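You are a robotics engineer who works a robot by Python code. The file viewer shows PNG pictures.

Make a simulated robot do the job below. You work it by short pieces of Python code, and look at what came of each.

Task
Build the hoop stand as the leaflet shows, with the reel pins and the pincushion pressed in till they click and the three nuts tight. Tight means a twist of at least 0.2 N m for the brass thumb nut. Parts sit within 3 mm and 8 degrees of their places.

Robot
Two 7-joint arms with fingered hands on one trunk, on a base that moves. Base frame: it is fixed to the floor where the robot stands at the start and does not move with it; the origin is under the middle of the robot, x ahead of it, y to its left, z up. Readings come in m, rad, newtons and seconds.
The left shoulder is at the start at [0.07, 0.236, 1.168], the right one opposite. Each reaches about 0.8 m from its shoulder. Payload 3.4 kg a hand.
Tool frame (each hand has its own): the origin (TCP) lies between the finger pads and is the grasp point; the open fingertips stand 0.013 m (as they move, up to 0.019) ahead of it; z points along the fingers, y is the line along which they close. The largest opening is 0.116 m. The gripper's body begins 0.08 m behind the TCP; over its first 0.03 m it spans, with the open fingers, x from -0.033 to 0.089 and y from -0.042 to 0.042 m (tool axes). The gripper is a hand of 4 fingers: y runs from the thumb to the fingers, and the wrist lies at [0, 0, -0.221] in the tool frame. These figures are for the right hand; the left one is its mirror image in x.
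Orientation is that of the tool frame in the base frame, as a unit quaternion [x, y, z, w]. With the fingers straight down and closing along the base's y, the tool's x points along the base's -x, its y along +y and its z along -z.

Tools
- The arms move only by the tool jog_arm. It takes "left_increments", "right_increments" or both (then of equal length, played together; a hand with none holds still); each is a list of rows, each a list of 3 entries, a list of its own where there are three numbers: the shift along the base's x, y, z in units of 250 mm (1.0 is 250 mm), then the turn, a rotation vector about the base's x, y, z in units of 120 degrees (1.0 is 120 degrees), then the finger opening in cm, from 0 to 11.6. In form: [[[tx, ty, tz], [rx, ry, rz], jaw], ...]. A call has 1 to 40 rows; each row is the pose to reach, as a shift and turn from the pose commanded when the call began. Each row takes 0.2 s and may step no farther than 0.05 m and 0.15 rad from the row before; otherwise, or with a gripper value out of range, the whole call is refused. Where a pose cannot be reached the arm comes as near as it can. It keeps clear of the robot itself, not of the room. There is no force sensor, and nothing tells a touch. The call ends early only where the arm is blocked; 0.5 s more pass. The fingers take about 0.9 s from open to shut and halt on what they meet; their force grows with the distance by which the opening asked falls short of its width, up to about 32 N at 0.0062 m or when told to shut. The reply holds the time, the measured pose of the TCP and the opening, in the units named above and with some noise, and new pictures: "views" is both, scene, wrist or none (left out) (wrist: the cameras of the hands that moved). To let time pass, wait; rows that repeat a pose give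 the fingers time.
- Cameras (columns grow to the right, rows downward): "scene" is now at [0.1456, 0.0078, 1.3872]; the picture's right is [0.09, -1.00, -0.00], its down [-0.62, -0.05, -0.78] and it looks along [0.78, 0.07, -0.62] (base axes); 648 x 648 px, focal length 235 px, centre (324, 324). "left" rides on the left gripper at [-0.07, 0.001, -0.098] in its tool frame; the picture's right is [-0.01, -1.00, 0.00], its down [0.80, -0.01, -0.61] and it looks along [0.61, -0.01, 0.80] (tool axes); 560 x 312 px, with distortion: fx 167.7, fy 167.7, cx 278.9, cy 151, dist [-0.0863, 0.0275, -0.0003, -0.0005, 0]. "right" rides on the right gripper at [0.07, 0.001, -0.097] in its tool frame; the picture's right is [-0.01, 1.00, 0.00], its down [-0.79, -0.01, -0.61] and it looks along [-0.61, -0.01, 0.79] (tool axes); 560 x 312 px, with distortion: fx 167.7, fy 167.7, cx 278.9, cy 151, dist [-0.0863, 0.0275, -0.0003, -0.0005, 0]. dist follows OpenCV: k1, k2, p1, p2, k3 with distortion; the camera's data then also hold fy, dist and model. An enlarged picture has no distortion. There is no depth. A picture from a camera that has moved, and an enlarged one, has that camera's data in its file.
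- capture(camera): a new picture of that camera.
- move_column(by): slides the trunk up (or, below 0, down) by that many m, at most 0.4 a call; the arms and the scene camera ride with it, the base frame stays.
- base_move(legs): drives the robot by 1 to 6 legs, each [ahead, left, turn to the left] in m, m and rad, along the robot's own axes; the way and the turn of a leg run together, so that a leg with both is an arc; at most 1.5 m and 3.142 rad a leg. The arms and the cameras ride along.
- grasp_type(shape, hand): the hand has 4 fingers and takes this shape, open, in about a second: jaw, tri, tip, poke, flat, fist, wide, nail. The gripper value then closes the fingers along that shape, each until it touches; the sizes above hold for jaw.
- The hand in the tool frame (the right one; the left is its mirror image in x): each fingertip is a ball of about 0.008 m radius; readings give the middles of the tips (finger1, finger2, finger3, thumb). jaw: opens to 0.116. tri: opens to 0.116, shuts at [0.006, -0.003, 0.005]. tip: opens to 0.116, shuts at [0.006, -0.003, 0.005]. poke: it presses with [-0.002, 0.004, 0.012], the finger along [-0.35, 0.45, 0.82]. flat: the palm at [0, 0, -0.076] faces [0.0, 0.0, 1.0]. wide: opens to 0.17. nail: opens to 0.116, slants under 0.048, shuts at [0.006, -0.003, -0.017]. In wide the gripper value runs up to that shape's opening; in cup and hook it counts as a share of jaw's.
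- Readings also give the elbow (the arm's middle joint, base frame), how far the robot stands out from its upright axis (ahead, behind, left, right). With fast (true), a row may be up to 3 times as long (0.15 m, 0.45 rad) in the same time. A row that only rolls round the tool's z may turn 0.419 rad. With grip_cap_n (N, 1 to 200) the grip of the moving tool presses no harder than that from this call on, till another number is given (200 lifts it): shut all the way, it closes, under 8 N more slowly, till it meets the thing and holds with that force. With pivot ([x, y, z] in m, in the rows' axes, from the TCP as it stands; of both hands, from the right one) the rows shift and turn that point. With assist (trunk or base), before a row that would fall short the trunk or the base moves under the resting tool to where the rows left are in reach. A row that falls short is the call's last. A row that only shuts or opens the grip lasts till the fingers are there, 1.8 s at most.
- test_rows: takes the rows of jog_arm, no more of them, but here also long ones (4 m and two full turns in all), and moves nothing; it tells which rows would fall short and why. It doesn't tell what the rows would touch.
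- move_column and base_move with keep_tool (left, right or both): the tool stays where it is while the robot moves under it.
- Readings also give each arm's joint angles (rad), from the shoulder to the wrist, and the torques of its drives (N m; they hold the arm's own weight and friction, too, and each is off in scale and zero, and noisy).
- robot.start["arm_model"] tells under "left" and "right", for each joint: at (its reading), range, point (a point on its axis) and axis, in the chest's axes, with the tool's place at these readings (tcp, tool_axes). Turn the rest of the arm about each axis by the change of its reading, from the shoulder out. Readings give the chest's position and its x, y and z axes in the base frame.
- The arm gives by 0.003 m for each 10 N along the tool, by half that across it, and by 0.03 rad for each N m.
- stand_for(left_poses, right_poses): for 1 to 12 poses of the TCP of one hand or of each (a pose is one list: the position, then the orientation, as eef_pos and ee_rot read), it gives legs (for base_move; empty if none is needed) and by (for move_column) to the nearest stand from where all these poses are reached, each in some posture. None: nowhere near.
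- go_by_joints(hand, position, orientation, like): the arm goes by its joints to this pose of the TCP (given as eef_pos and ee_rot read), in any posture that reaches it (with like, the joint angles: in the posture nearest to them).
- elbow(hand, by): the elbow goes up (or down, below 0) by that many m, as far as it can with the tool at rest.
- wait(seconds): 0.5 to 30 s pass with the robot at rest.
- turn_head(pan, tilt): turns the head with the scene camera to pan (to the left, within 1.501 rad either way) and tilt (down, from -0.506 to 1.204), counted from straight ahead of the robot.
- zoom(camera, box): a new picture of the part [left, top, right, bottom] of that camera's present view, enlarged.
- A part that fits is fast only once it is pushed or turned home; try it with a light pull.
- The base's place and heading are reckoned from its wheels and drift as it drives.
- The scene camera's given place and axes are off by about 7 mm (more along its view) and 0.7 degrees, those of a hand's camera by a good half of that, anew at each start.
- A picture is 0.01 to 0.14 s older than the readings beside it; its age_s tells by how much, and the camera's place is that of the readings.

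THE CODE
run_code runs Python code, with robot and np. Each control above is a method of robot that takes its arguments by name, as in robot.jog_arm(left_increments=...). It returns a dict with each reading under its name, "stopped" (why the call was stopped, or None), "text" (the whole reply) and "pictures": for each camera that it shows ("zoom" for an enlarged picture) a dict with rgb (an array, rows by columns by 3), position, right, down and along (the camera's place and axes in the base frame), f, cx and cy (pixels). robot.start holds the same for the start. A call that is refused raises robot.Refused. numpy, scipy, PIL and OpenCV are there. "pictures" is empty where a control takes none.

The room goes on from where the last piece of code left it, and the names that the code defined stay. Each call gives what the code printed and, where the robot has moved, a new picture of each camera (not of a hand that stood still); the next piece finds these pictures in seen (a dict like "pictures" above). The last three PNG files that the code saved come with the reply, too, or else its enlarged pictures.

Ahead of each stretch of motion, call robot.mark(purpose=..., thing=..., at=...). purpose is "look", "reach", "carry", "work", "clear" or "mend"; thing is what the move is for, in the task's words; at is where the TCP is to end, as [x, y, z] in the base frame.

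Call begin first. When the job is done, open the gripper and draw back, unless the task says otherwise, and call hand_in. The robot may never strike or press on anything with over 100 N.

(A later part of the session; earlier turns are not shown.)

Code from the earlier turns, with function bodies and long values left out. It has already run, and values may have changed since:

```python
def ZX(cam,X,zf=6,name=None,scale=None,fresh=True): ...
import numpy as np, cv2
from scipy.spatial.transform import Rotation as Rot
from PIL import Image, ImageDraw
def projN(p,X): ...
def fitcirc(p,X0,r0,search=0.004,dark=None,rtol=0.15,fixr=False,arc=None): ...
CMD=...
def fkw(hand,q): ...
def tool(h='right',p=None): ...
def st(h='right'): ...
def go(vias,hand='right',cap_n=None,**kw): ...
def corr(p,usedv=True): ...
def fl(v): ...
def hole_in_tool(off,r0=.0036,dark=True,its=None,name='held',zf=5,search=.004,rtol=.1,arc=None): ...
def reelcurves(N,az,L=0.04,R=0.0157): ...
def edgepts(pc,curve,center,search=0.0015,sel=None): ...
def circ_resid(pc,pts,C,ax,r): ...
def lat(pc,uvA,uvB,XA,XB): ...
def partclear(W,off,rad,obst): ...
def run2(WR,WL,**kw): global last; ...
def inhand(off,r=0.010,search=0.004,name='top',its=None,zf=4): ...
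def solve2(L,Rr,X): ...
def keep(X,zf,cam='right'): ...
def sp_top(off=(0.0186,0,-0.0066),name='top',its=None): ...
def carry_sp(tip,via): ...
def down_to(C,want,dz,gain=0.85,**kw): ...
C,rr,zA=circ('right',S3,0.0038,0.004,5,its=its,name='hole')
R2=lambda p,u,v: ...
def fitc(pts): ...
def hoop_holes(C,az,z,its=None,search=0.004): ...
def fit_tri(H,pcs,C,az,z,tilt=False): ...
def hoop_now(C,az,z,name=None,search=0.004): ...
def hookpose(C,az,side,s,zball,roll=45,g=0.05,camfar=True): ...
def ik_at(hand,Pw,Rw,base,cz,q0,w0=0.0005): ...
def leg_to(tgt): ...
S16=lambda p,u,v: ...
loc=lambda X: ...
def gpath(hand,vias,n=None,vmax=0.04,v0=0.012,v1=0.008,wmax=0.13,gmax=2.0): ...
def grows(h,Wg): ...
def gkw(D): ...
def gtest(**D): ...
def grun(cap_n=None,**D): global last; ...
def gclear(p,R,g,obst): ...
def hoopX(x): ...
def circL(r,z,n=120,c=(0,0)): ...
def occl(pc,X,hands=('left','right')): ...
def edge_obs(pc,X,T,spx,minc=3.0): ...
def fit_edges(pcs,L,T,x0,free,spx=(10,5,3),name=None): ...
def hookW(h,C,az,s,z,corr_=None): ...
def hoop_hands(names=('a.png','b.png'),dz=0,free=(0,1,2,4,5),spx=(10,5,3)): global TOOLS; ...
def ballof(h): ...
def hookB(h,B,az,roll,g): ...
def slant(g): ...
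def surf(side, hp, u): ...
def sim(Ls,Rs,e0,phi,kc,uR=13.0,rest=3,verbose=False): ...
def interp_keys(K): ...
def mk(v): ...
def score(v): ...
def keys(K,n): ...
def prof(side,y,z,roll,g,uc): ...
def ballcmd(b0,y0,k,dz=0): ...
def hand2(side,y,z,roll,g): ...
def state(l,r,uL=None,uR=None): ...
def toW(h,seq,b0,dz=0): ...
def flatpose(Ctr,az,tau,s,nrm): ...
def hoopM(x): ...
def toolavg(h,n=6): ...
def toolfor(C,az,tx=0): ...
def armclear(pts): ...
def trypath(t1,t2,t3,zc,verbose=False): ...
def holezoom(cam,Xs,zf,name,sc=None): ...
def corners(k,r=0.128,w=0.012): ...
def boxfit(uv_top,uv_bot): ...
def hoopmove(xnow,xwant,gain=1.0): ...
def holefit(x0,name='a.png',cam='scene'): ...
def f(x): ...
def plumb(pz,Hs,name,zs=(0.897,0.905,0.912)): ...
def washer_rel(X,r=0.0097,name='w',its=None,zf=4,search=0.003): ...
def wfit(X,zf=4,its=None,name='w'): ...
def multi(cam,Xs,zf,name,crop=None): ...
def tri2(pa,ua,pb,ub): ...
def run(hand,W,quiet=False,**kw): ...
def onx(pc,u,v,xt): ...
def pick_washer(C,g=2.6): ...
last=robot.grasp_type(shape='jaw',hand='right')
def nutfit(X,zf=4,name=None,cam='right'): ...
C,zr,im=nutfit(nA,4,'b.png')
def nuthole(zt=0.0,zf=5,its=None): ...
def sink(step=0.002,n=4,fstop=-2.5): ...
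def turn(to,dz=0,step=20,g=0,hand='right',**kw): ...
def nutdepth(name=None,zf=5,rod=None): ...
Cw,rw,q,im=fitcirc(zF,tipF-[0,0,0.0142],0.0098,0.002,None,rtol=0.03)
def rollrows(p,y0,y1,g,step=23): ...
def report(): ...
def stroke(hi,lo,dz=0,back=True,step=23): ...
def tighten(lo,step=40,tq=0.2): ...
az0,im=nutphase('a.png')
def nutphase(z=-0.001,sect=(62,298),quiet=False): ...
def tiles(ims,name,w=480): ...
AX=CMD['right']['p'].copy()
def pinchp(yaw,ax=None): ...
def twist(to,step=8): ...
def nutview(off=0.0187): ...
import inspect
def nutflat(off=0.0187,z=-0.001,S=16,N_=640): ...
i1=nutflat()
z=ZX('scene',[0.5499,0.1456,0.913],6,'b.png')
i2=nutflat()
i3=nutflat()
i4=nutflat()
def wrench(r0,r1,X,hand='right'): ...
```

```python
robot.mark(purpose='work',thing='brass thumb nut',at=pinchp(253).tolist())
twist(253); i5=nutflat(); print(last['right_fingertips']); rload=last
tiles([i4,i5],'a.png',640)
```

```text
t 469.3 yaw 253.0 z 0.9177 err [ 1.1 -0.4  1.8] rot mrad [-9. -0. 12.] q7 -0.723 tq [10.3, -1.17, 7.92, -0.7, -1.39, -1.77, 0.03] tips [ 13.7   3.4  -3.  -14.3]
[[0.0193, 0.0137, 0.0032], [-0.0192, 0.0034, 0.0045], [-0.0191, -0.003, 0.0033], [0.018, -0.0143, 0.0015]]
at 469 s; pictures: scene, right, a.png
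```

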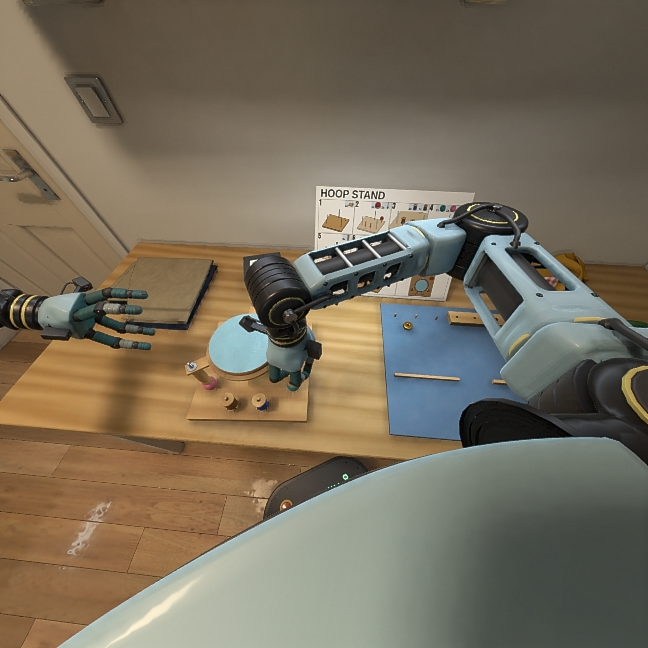

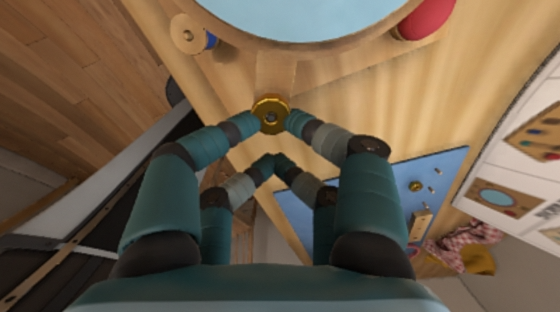

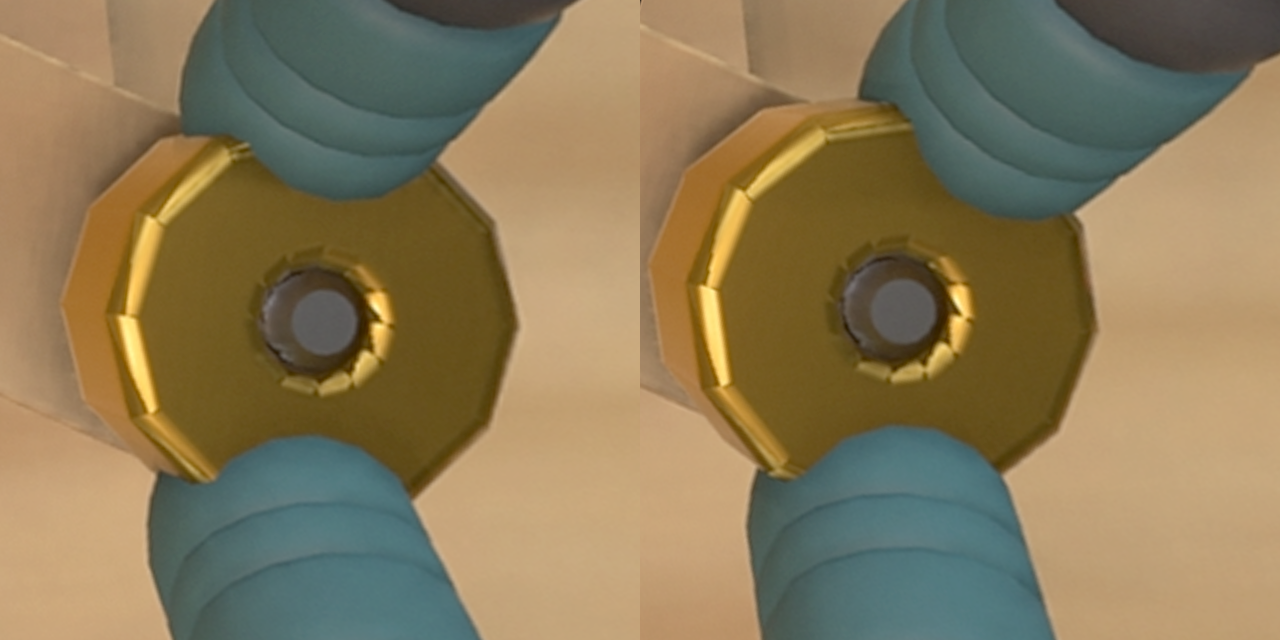

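```python
c=CMD['right']; robot.mark(purpose='clear',thing='brass thumb nut',at=(c['p']+[0,0,0.03]).tolist())
run('right',[np.r_[c['p'],c['yaw'],0,3.6]],quiet=True); report(); print(wrench(last,rload,AX))
rfree=last
i6=nutflat(); tiles([i5,i6],'a.png',640)
```

```text
t 470.7 yaw 253.0 z 0.9177 err [ 1.8  0.6 -0. ] rot mrad [-9. -1.  7.] q7 -0.716 tq [9.35, -0.56, 6.04, 0.65, 0.02, 0.01, 0.01] tips [ 27.1  26.1 -26.2 -25.9]
[  3.57  15.77 -10.04   0.11   0.14   0.79]
at 471 s; pictures: scene, right, a.png
```

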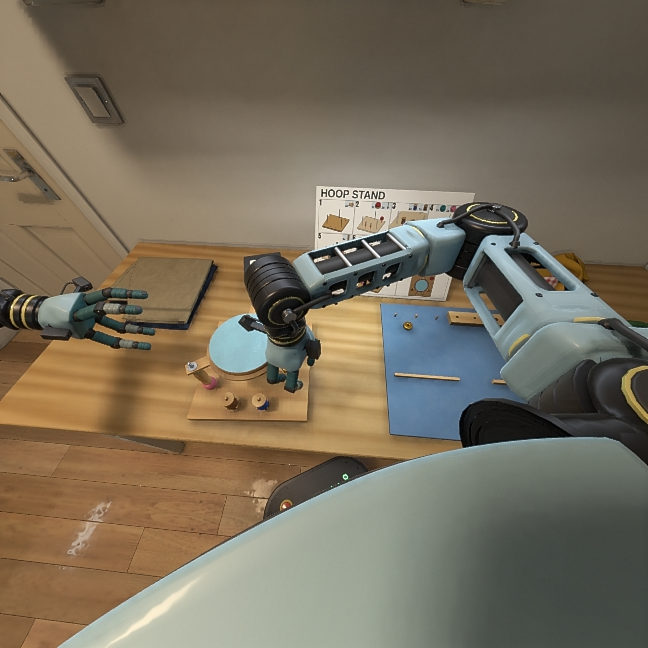

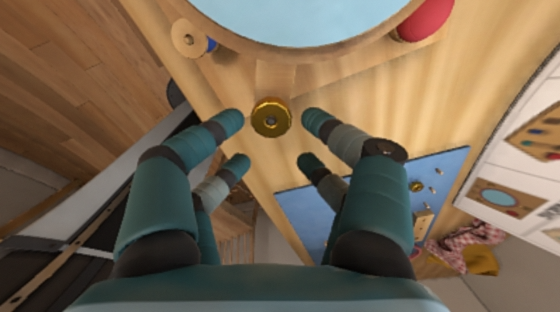

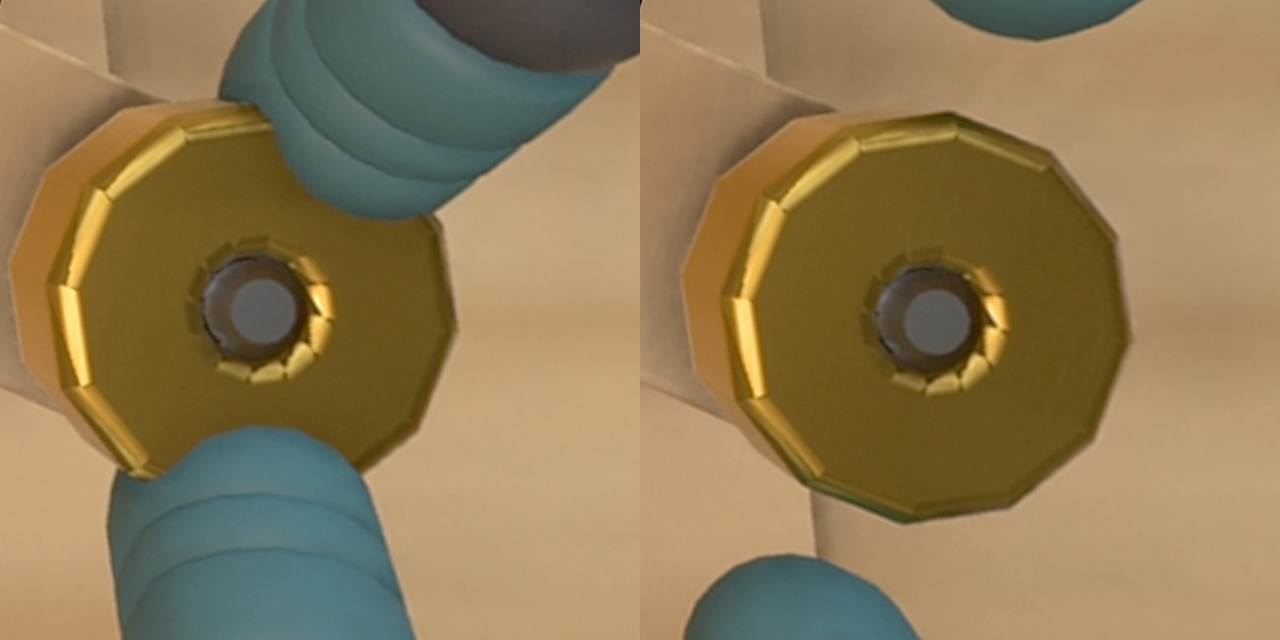

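```python
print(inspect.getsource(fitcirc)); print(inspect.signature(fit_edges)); print(fkw('right',np.array(last['right_joint angles']))[0], last['right_eef_pos'])
z=corr(ZX('scene',[0.775,-0.141,0.80],6,'a.png'))
C,rr,q,im=fitcirc(z,np.array([0.767,-0.141,0.8016]),0.012,0.006,None,rtol=0.1); print(C,rr,q); im.save('b.png')
```

```text
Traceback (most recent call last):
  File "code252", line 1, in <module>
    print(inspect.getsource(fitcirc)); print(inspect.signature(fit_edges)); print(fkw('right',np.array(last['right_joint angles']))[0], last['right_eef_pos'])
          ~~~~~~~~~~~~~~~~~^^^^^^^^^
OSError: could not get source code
at 471 s; pictures: none, as the robot has not moved
```

```python
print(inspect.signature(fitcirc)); print(fkw('right',np.array(last['right_joint angles']))[0], last['right_eef_pos'])
z=corr(ZX('scene',[0.775,-0.141,0.80],6,'a.png'))
C,rr,q,im=fitcirc(z,np.array([0.767,-0.141,0.8016]),0.012,0.006,None,rtol=0.1); print(C,rr,q); im.save('b.png')
```

```text
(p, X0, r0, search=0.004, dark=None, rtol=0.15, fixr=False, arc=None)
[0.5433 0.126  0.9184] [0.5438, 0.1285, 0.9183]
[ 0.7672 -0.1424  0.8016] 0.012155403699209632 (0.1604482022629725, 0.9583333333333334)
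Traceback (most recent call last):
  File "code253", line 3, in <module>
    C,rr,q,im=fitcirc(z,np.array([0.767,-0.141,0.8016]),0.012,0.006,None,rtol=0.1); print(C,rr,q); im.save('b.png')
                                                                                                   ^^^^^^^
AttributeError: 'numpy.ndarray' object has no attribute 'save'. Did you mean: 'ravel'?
at 471 s; pictures: a.png
```

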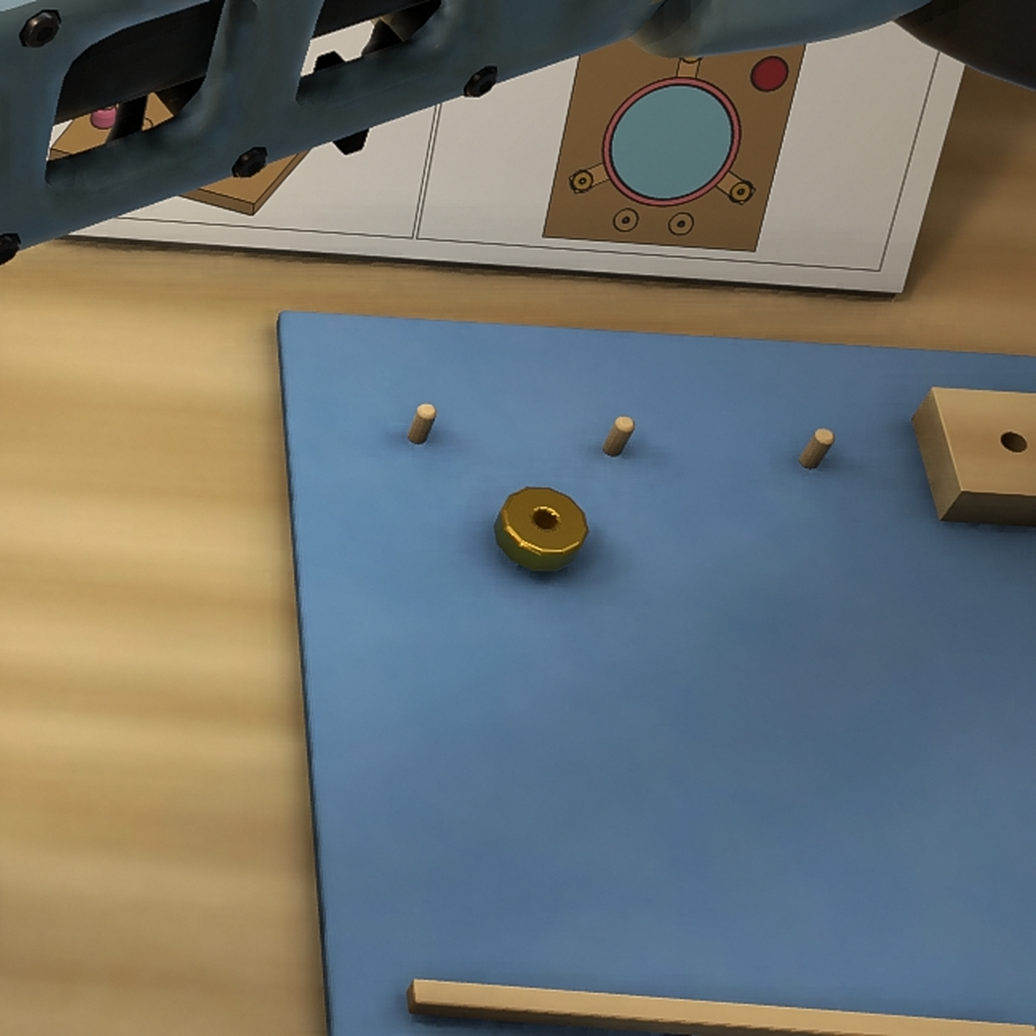

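```python
o=fkw('right',np.array(last['right_joint angles'])); print(len(o),[np.round(x,3) for x in o[:2]])
nutB=np.array([0.7672,-0.1424,0.8016])
H=np.array([0.7667,-0.1430,0.832])
robot.mark(purpose='reach',thing='second brass thumb nut',at=[0.7667,-0.143,0.8003])
c=CMD['right']
go([dict(p=c['p']+[0.002,-0.004,0.045],blend=0.025),dict(p=[0.66,-0.01,0.945],yaw=225,g=3.0,blend=0.08),dict(p=H+[-0.004,0.006,0.03],yaw=197,g=2.6,blend=0.03),dict(p=H,yaw=195)])
C,zz,im=nutfit(nutB,4,'a.png')
```

```text
3 [array([0.543, 0.126, 0.918]), array([[ 0.285,  0.959,  0.003],
       [ 0.959, -0.284, -0.005],
       [-0.004,  0.005, -1.   ]])]
t=474.4 right cmd=[ 0.7667 -0.143   0.832 ] yaw=195.0 true-cmd mm=[0.5 0.8 0.6] mrad=[-7.  1.  5.] w=0.0267 q=[1.185, 1.487, -1.515, 1.941, -1.731, 1.281, -0.838] tq=[6.32, 2.72, 6.22, 0.74, -0.02, 0.04, 0.06] chest=1.1651
  tips [[0.0178, 0.0208, 0.0038], [-0.0193, 0.0213, 0.0046], [-0.0189, -0.0207, 0.0044], [0.0192, -0.022, 0.0046]]
nut [ 0.7663 -0.1417  0.8016] 12.55 [0.19 1.  ] rel [-0.68 -0.87 30.97]
at 474 s; pictures: scene, right, a.png
```

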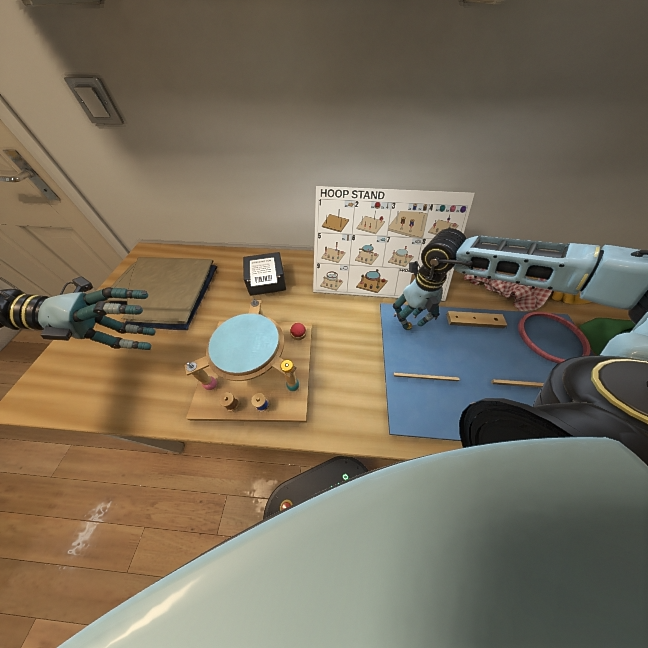

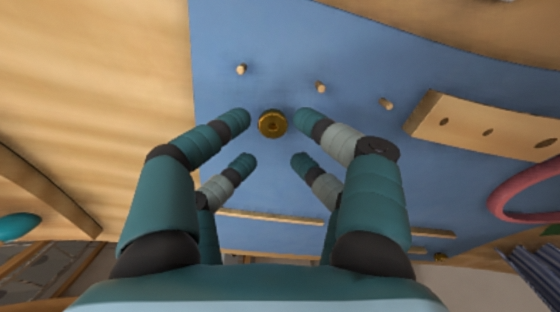

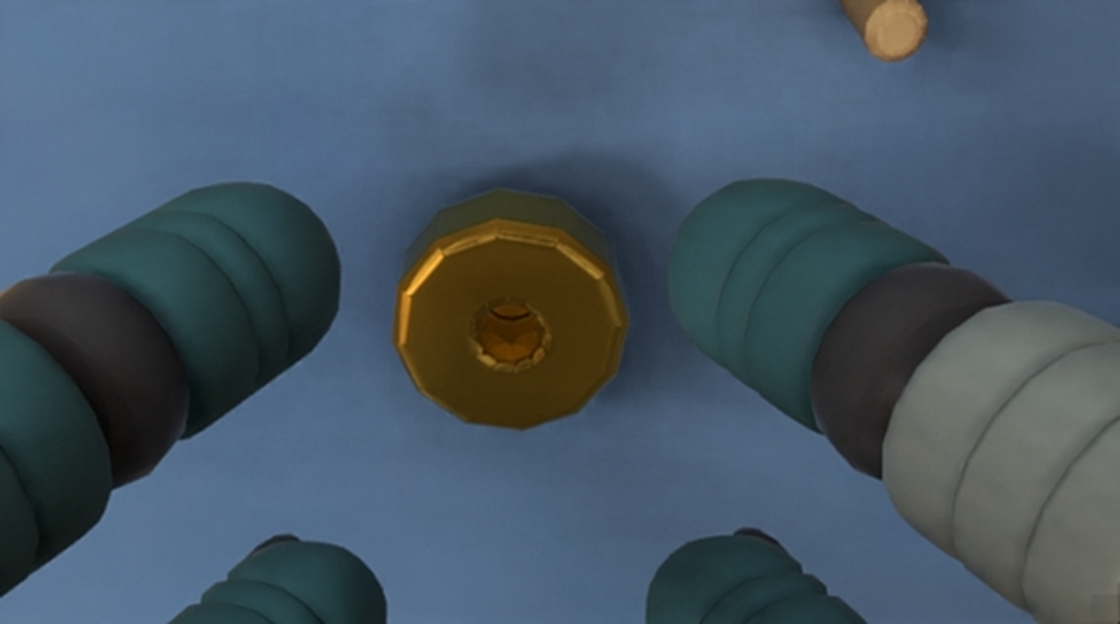

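```python
tp,tR=toolavg('right')
zz=corr(ZX('right',C,5))
C2,rr,q,im=fitcirc(zz,C,0.0043,0.0012,None,rtol=0.1); print(C2.round(4),rr,q,(tR.T@(C2-tool()[0])*1000).round(2), tp)
Image.fromarray(im).save('a.png')
pcs=multi('scene',[[0.7111,0.2631,0.9195],[0.5288,0.344,0.9195],[0.5499,0.1456,0.9195]],6,'b.png')
pcs2=multi('left',[[0.7111,0.2631,0.9195],[0.5288,0.344,0.9195],[0.5499,0.1456,0.9195]],6,'c.png')
```

```text
[ 0.7654 -0.1416  0.8016] 0.004035942809323853 (0.09739599379634574, 0.875) [-1.54 -1.19 30.97] [ 0.7672 -0.1422  0.8326]
scene 323.0 314.5
scene 319.1 319.9
scene 326.6 318.3
left 288.4 160.1
left 296.5 153.2
left 286.4 156.5
at 474 s; pictures: a.png, b.png, c.png
```

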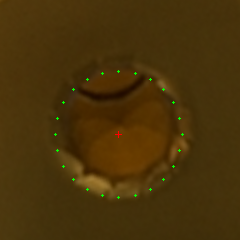

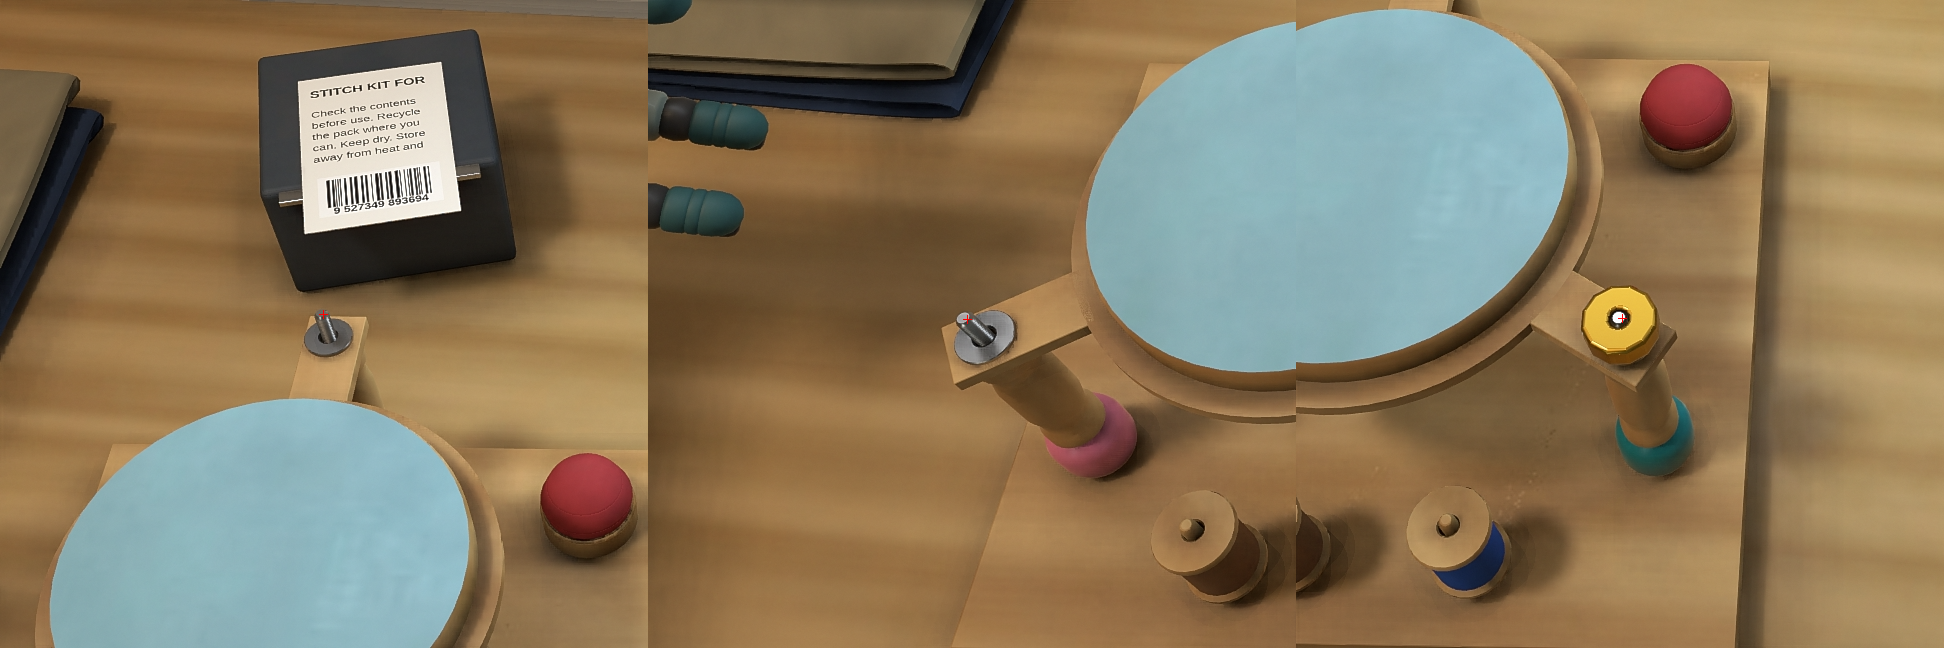

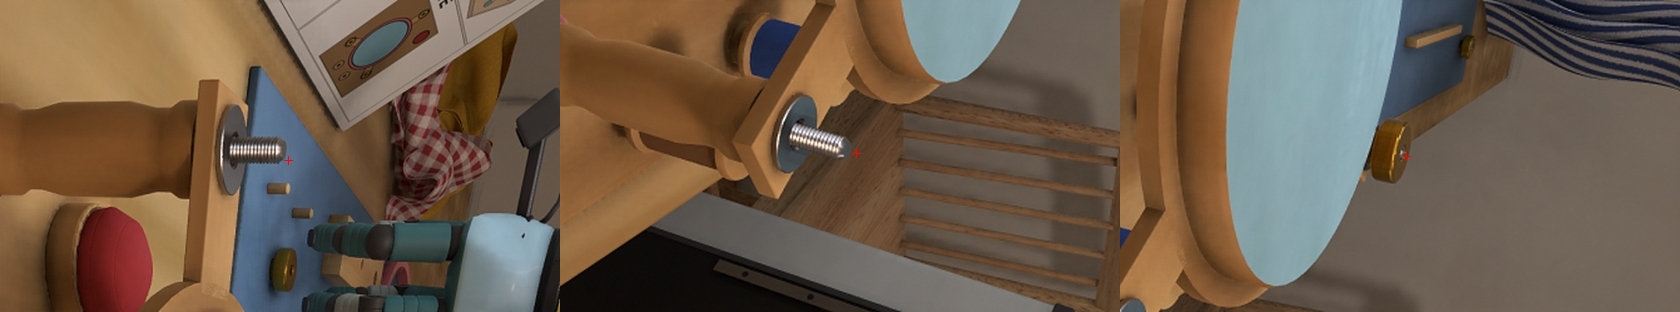

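```python
robot.mark(purpose='reach',thing='second brass thumb nut',at=[0.7652,-0.1424,0.8003])
go([dict(p=[0.7652,-0.1424,0.812],yaw=200,blend=0.008),dict(p=[0.7652,-0.1424,0.8003])],v1=0.006)
a,b,im=nutphase(); im.save('a.png')
```

```text
t=475.4 right cmd=[ 0.7652 -0.1424  0.8003] yaw=200.0 true-cmd mm=[-0.3  1.5  3. ] mrad=[-11.   3.   3.] w=0.0267 q=[1.133, 1.449, -1.545, 1.902, -1.768, 1.21, -0.908] tq=[5.91, 3.52, 5.67, 0.93, -0.1, -0.06, 0.03] chest=1.1652
  tips [[0.0178, 0.0208, 0.0038], [-0.0193, 0.0213, 0.0046], [-0.0189, -0.0207, 0.0044], [0.0193, -0.0207, 0.0048]]
  phase in tool 29.0 world 21.2 centre 1.75 1.04 scale 0.999 q -5.40
at 475 s; pictures: scene, right, a.png
```

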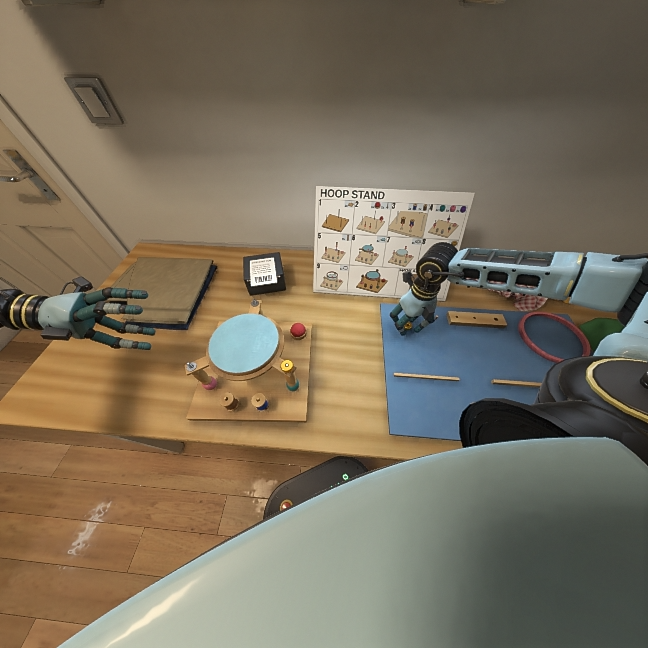

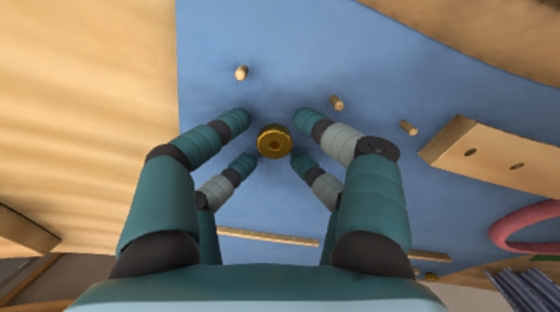

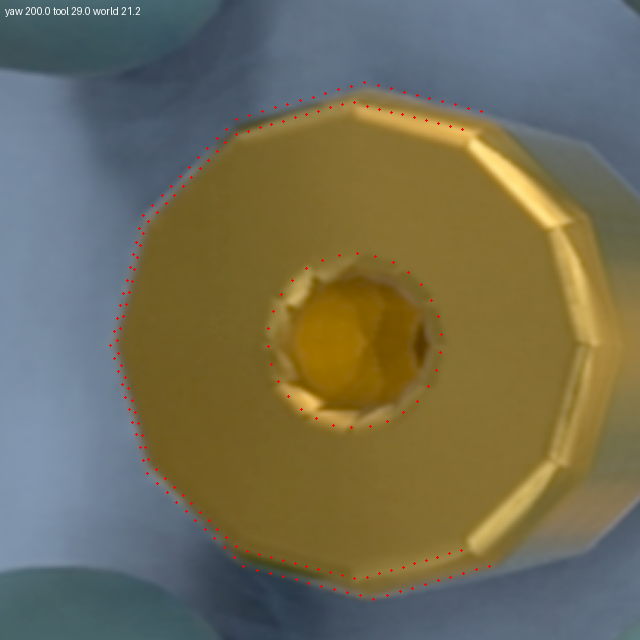

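```python
robot.mark(purpose='reach',thing='second brass thumb nut',at=[0.7654,-0.1431,0.7996])
run('right',[np.r_[0.7654,-0.1431,0.7996,200.5,0,2.2],np.r_[0.7654,-0.1431,0.7996,200.5,0,0]],quiet=True,grip_cap_n=30); st()
a,b,im=nutphase(); im.save('a.png')
```

```text
t=476.8 right cmd=[ 0.7654 -0.1431  0.7996] yaw=200.5 true-cmd mm=[-0.6  2.4  2.9] mrad=[-9.  1.  4.] w=0.0001 q=[1.131, 1.449, -1.545, 1.902, -1.768, 1.204, -0.92] tq=[5.39, 3.84, 4.63, 0.47, -0.11, 0.12, 0.0] chest=1.1653
  tips [[0.019, 0.0072, 0.0049], [-0.0193, 0.0073, 0.0043], [-0.0192, -0.0075, 0.0049], [0.0191, -0.0082, 0.0045]]
  phase in tool 7.6 world 13.1 centre 0.74 -0.24 scale 0.995 q -4.94
at 477 s; pictures: scene, right, a.png
```

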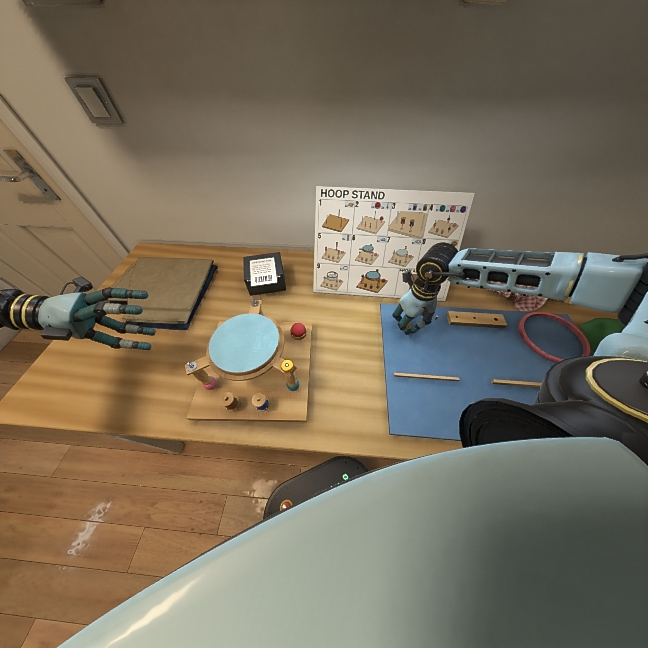

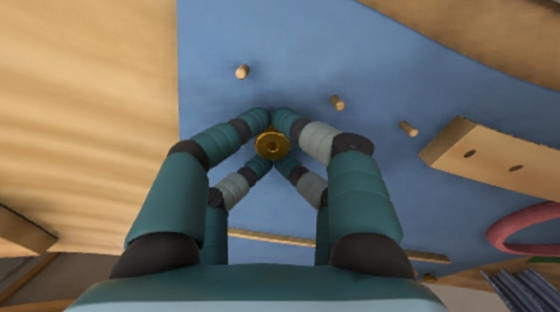

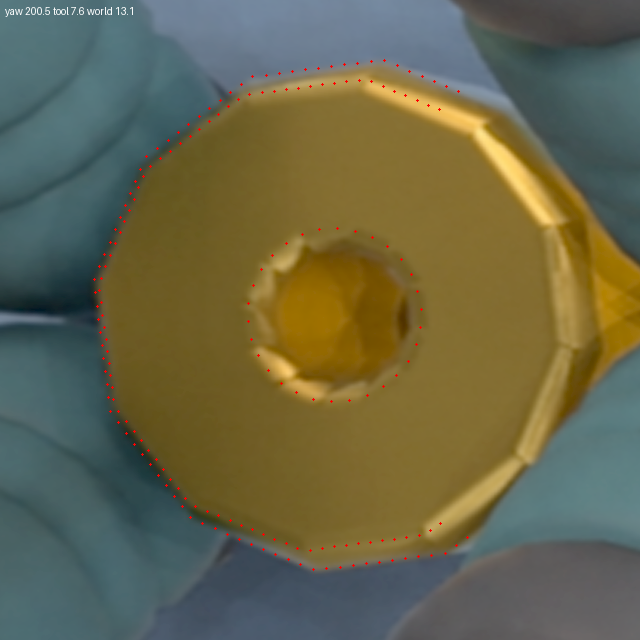

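```python
robot.mark(purpose='carry',thing='second brass thumb nut',at=[0.7115,0.263,0.9197])
c=CMD['right']
run('right',[np.r_[c['p']+[0,0,d],c['yaw'],0,0] for d in (0.003,0.006,0.011,0.019,0.03,0.042)],quiet=True); st()
a,b,im=nutphase(); im.save('a.png')
```

```text
t=478.6 right cmd=[ 0.7654 -0.1431  0.8416] yaw=200.5 true-cmd mm=[1.1 0.4 0.5] mrad=[-8.  2.  3.] w=0.0001 q=[1.18, 1.501, -1.48, 1.96, -1.717, 1.311, -0.93] tq=[6.93, 3.37, 6.65, 0.33, 0.07, 0.04, -0.04] chest=1.165
  tips [[0.0194, 0.0016, 0.0023], [-0.0188, 0.0038, 0.0032], [-0.0196, -0.0031, 0.0033], [0.0191, -0.0022, 0.0032]]
  phase in tool 4.0 world 16.6 centre -0.05 -0.95 scale 0.989 q -4.88
at 479 s; pictures: scene, right, a.png
```

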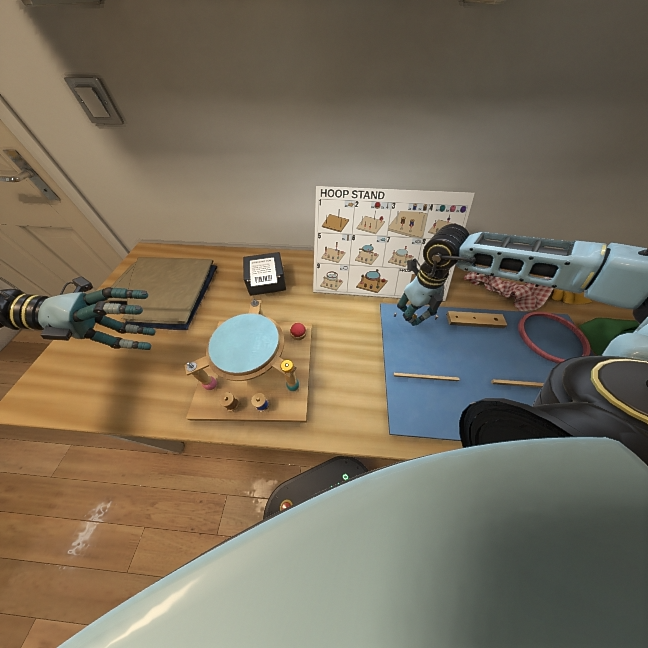

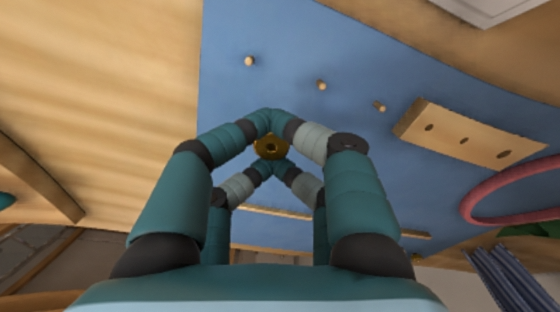

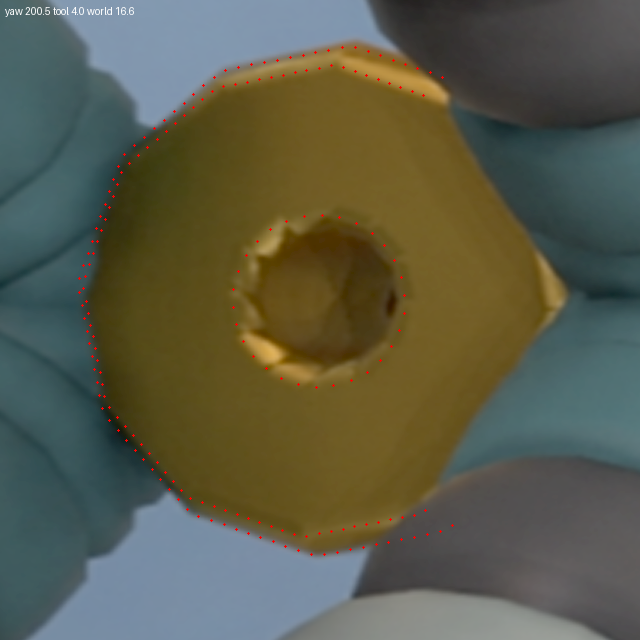

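```python
robot.mark(purpose='carry',thing='second brass thumb nut',at=[0.7115,0.263,0.9197])
go([dict(p=[0.755,-0.09,0.92],yaw=222,blend=0.06),dict(p=[0.715,0.225,0.955],yaw=325,blend=0.03),dict(p=[0.7112,0.2622,0.9385],yaw=335)],v1=0.008)
XF=np.array([0.7115,0.2635,0.922])
cl=corr(ZX('left',XF,6,'a.png')); zs=corr(ZX('scene',XF,6,'b.png')); zr=corr(ZX('right',XF,5,'c.png'))
```

```text
t=483.0 right cmd=[0.7112 0.2622 0.9385] yaw=335.0 true-cmd mm=[-1.   2.   0.5] mrad=[-3. -6.  1.] w=0.0001 q=[1.531, 0.173, -1.508, 1.147, -1.639, 1.604, -2.784] tq=[13.24, -0.06, 5.93, 0.62, -0.02, -0.09, 0.05] chest=1.1627
  tips [[0.0194, 0.0016, 0.0023], [-0.0188, 0.0038, 0.0032], [-0.0196, -0.0031, 0.0033], [0.0191, -0.0022, 0.0032]]
at 483 s; pictures: scene, right, a.png, b.png, c.png
```

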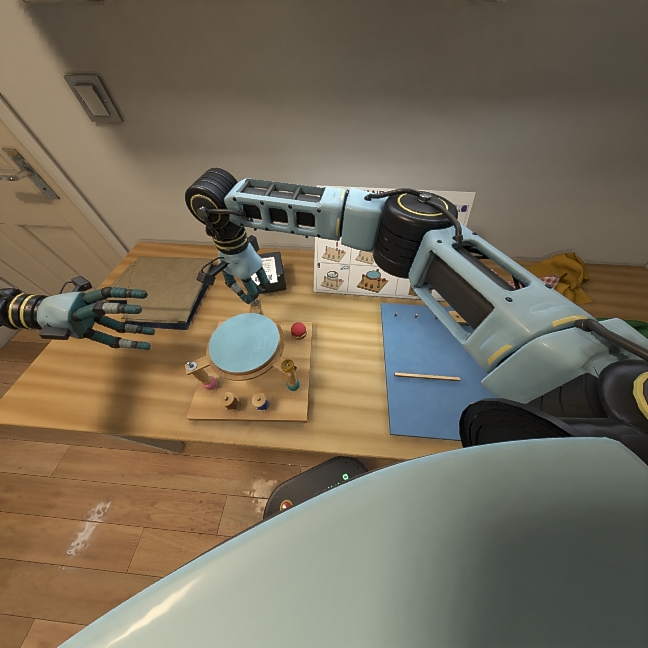

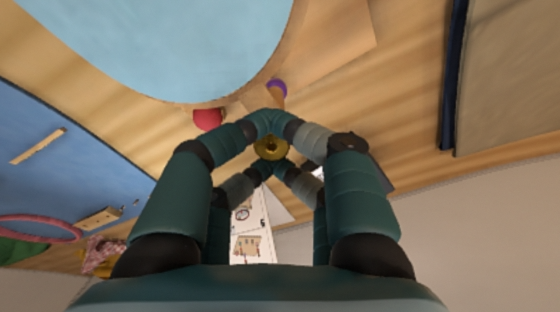

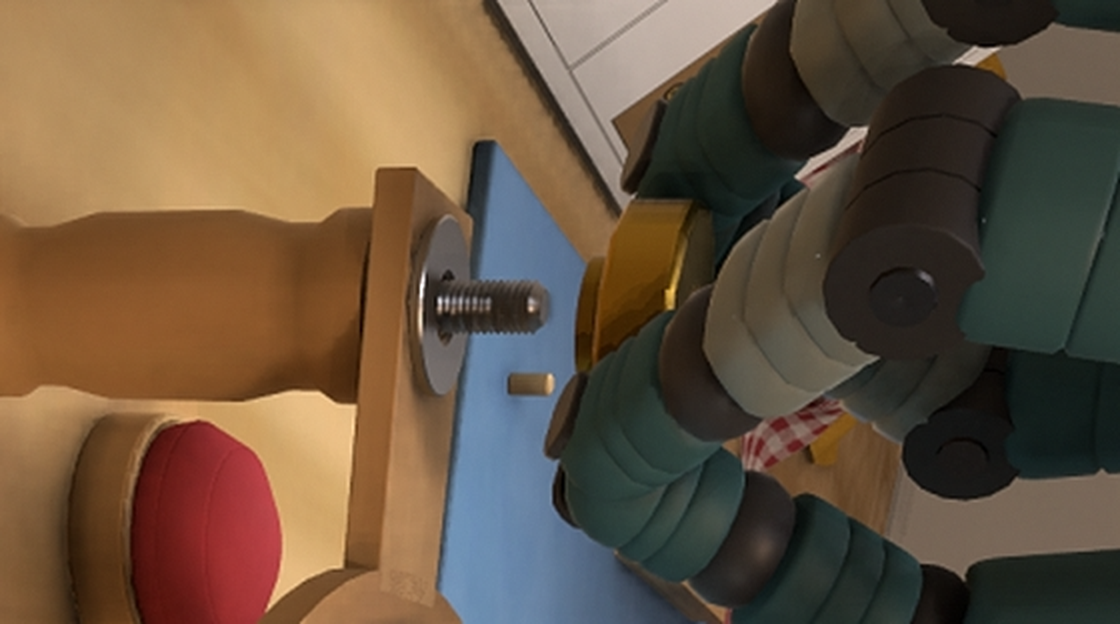

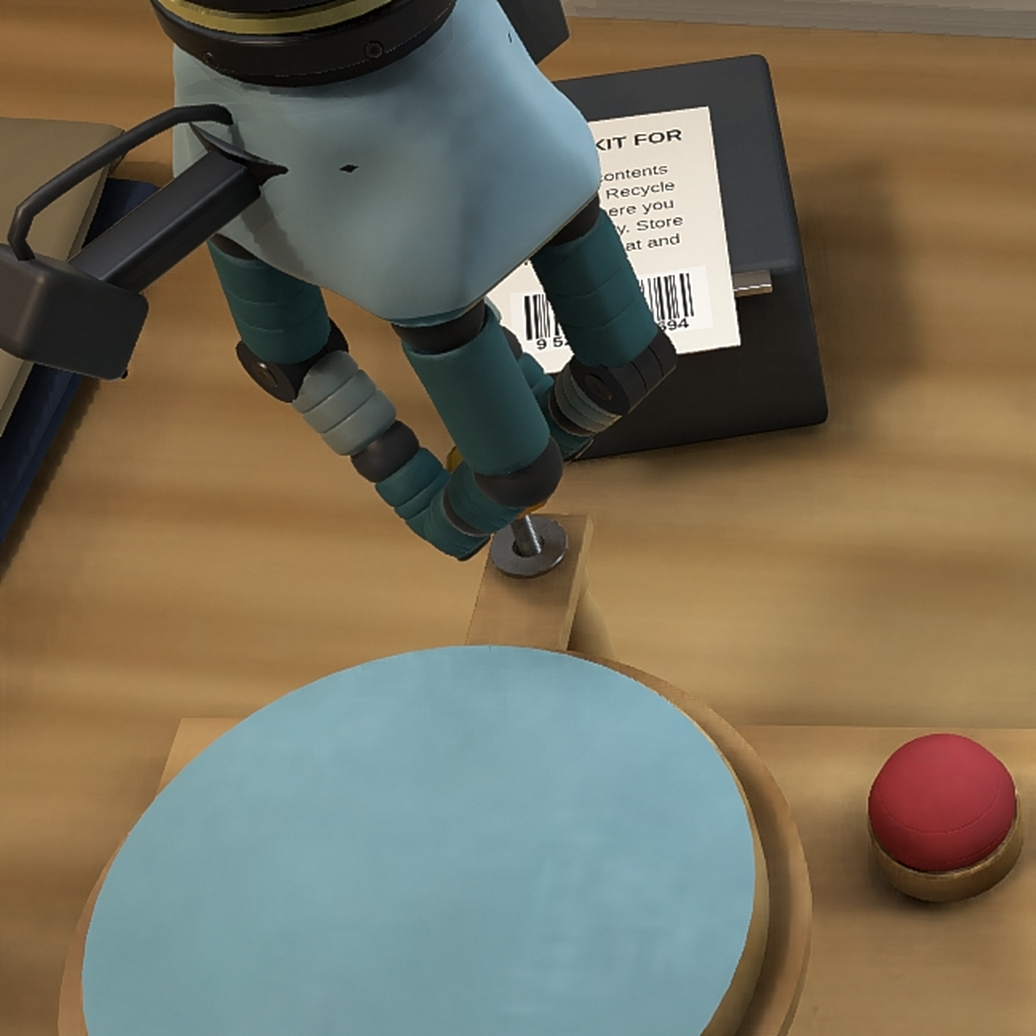

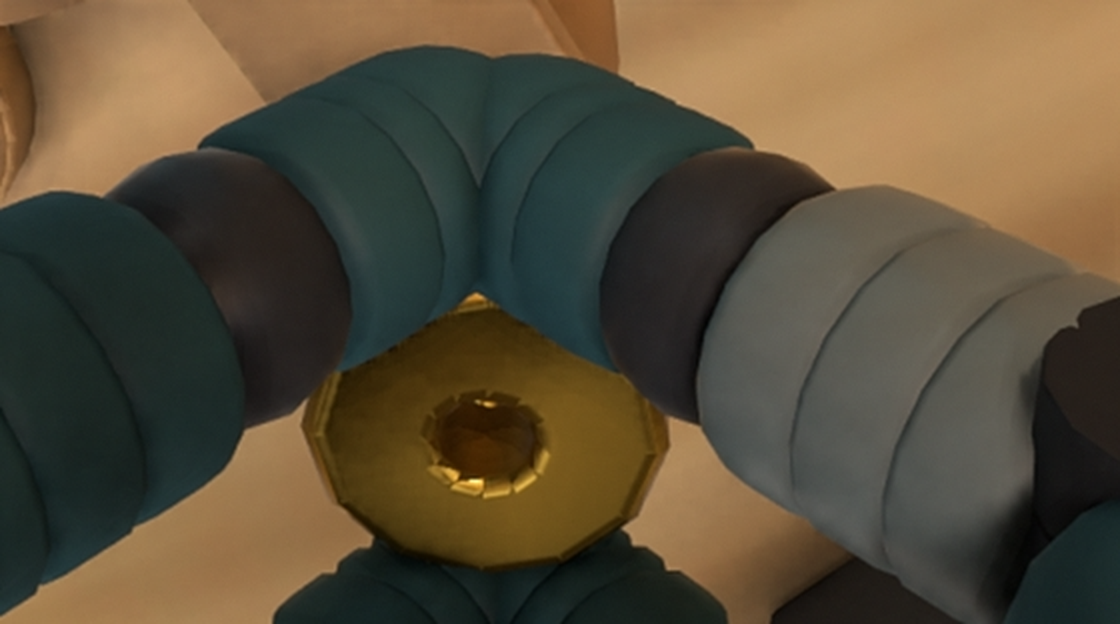

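```python
def ring3(C,r,n=48,R=np.eye(3),ph=0):
    t=np.linspace(0,2*np.pi,n+1)+ph; return np.array(C)+np.c_[r*np.cos(t),r*np.sin(t),0*t]@R.T
def over(pc,curves,X,half=70,sc=7,gam=0.65):
    u,v=projN(pc,np.array([X]))[0]; l,t=int(u-half),int(v-half)
    im=Image.fromarray(np.asarray(pc['rgb']).astype(np.uint8)).crop((l,t,l+2*half,t+2*half)).resize((2*half*sc,2*half*sc),Image.BICUBIC).point(lambda x:int(255*(x/255)**gam)); D=ImageDraw.Draw(im)
    for P_,col in curves:
        uv=(projN(pc,P_)-[l,t])*sc; D.line([tuple(p) for p in uv],fill=col,width=1)
    return im
def nutcurves(T,az,R=np.eye(3)):
    T=np.array(T); a=R[:,2]
    return [(ring3(T,0.01196,12,R,np.radians(az)),'red'),(ring3(T-a*0.001,0.01294,12,R,np.radians(az)),'red'),(ring3(T-a*0.009,0.01294,12,R,np.radians(az)),'red'),(ring3(T-a*0.0135,0.007,48,R),'yellow')]
def rodcurves(T):
    T=np.array(T); return [(ring3(T,0.002),'lime'),(ring3(T-[0,0,0.0015],0.003),'lime'),(ring3(T-[0,0,0.012],0.003),'lime')]
tp,tR=toolavg('right'); ph,azw,im=nutphase(); NT=tp+tR@[0.0,-0.0009,0.0]
rodF=np.array([0.7115,0.2635,0.9192])
def hs(ims,name):
    S=Image.new('RGB',(sum(i.width for i in ims),max(i.height for i in ims))); x=0
    for i in ims: S.paste(i,(x,0)); x+=i.width
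    S.save(name)
cv=nutcurves(NT,azw)+rodcurves(rodF)
hs([over(cl,cv,XF+[0,0,0.003],80,6),over(zs,cv,XF+[0,0,0.003],48,10)],'a.png'); print(NT,cl['position'],zs['position'])
```

```text
phase in tool 4.1 world 1.0 centre 0.31 -0.90 scale 1.002 q -4.61
[0.7099 0.2633 0.939 ] [0.6254 0.5472 1.0116] [0.3552 0.048  1.3498]
at 483 s; pictures: a.png
```

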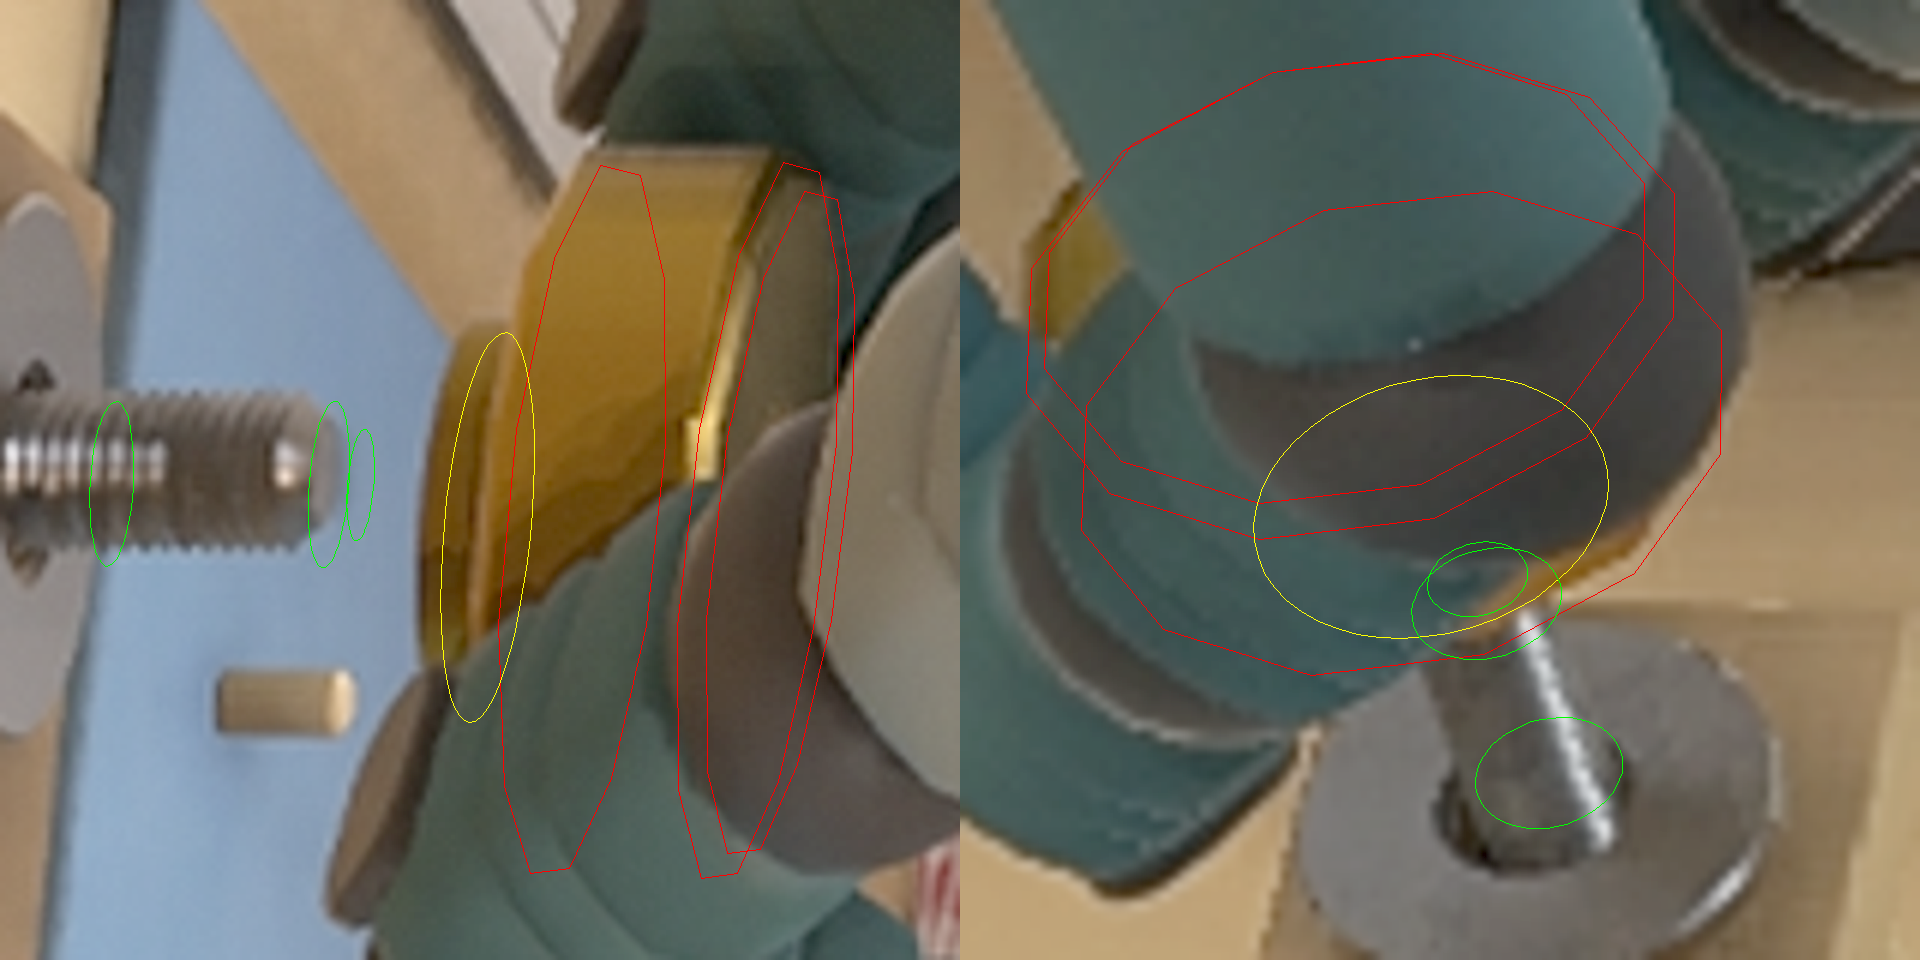

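```python
run('right',[np.r_[0.7126,0.2624,0.936,337,0,0],np.r_[0.7126,0.2624,0.9335,339,0,0]],quiet=True); report()
def nutcheck(rod,name='a.png',off=(0.0,-0.0009,0.0),Xv=None):
    global cl,zs
    X=np.array(rod)+[0,0,0.003]; cl=corr(ZX('left',X,6)); zs=corr(ZX('scene',X,6))
    tp,tR=toolavg('right'); ph,azw,im=nutphase(); NT=tp+tR@np.array(off); cv=nutcurves(NT,azw)+rodcurves(rod)
    hs([over(cl,cv,X,80,6),over(zs,cv,X,48,10)],name); print('nut',NT.round(4),'rod-nut',((rod-NT)*1000).round(1))
nutcheck(rodF)
```

```text
t 484.6 yaw 339.0 z 0.9335 err [-0.5  1.2  1.2] rot mrad [ 2. -5. -3.] q7 -2.857 tq [13.69, -0.04, 5.91, 0.62, 0.06, -0.01, 0.02] tips [ 1.6  3.8 -3.1 -2.2]
  phase in tool 3.4 world 5.4 centre -0.12 -0.89 scale 0.986 q -4.65
nut [0.7118 0.2627 0.9347] rod-nut [ -0.3   0.8 -15.5]
at 485 s; pictures: scene, right, a.png
```

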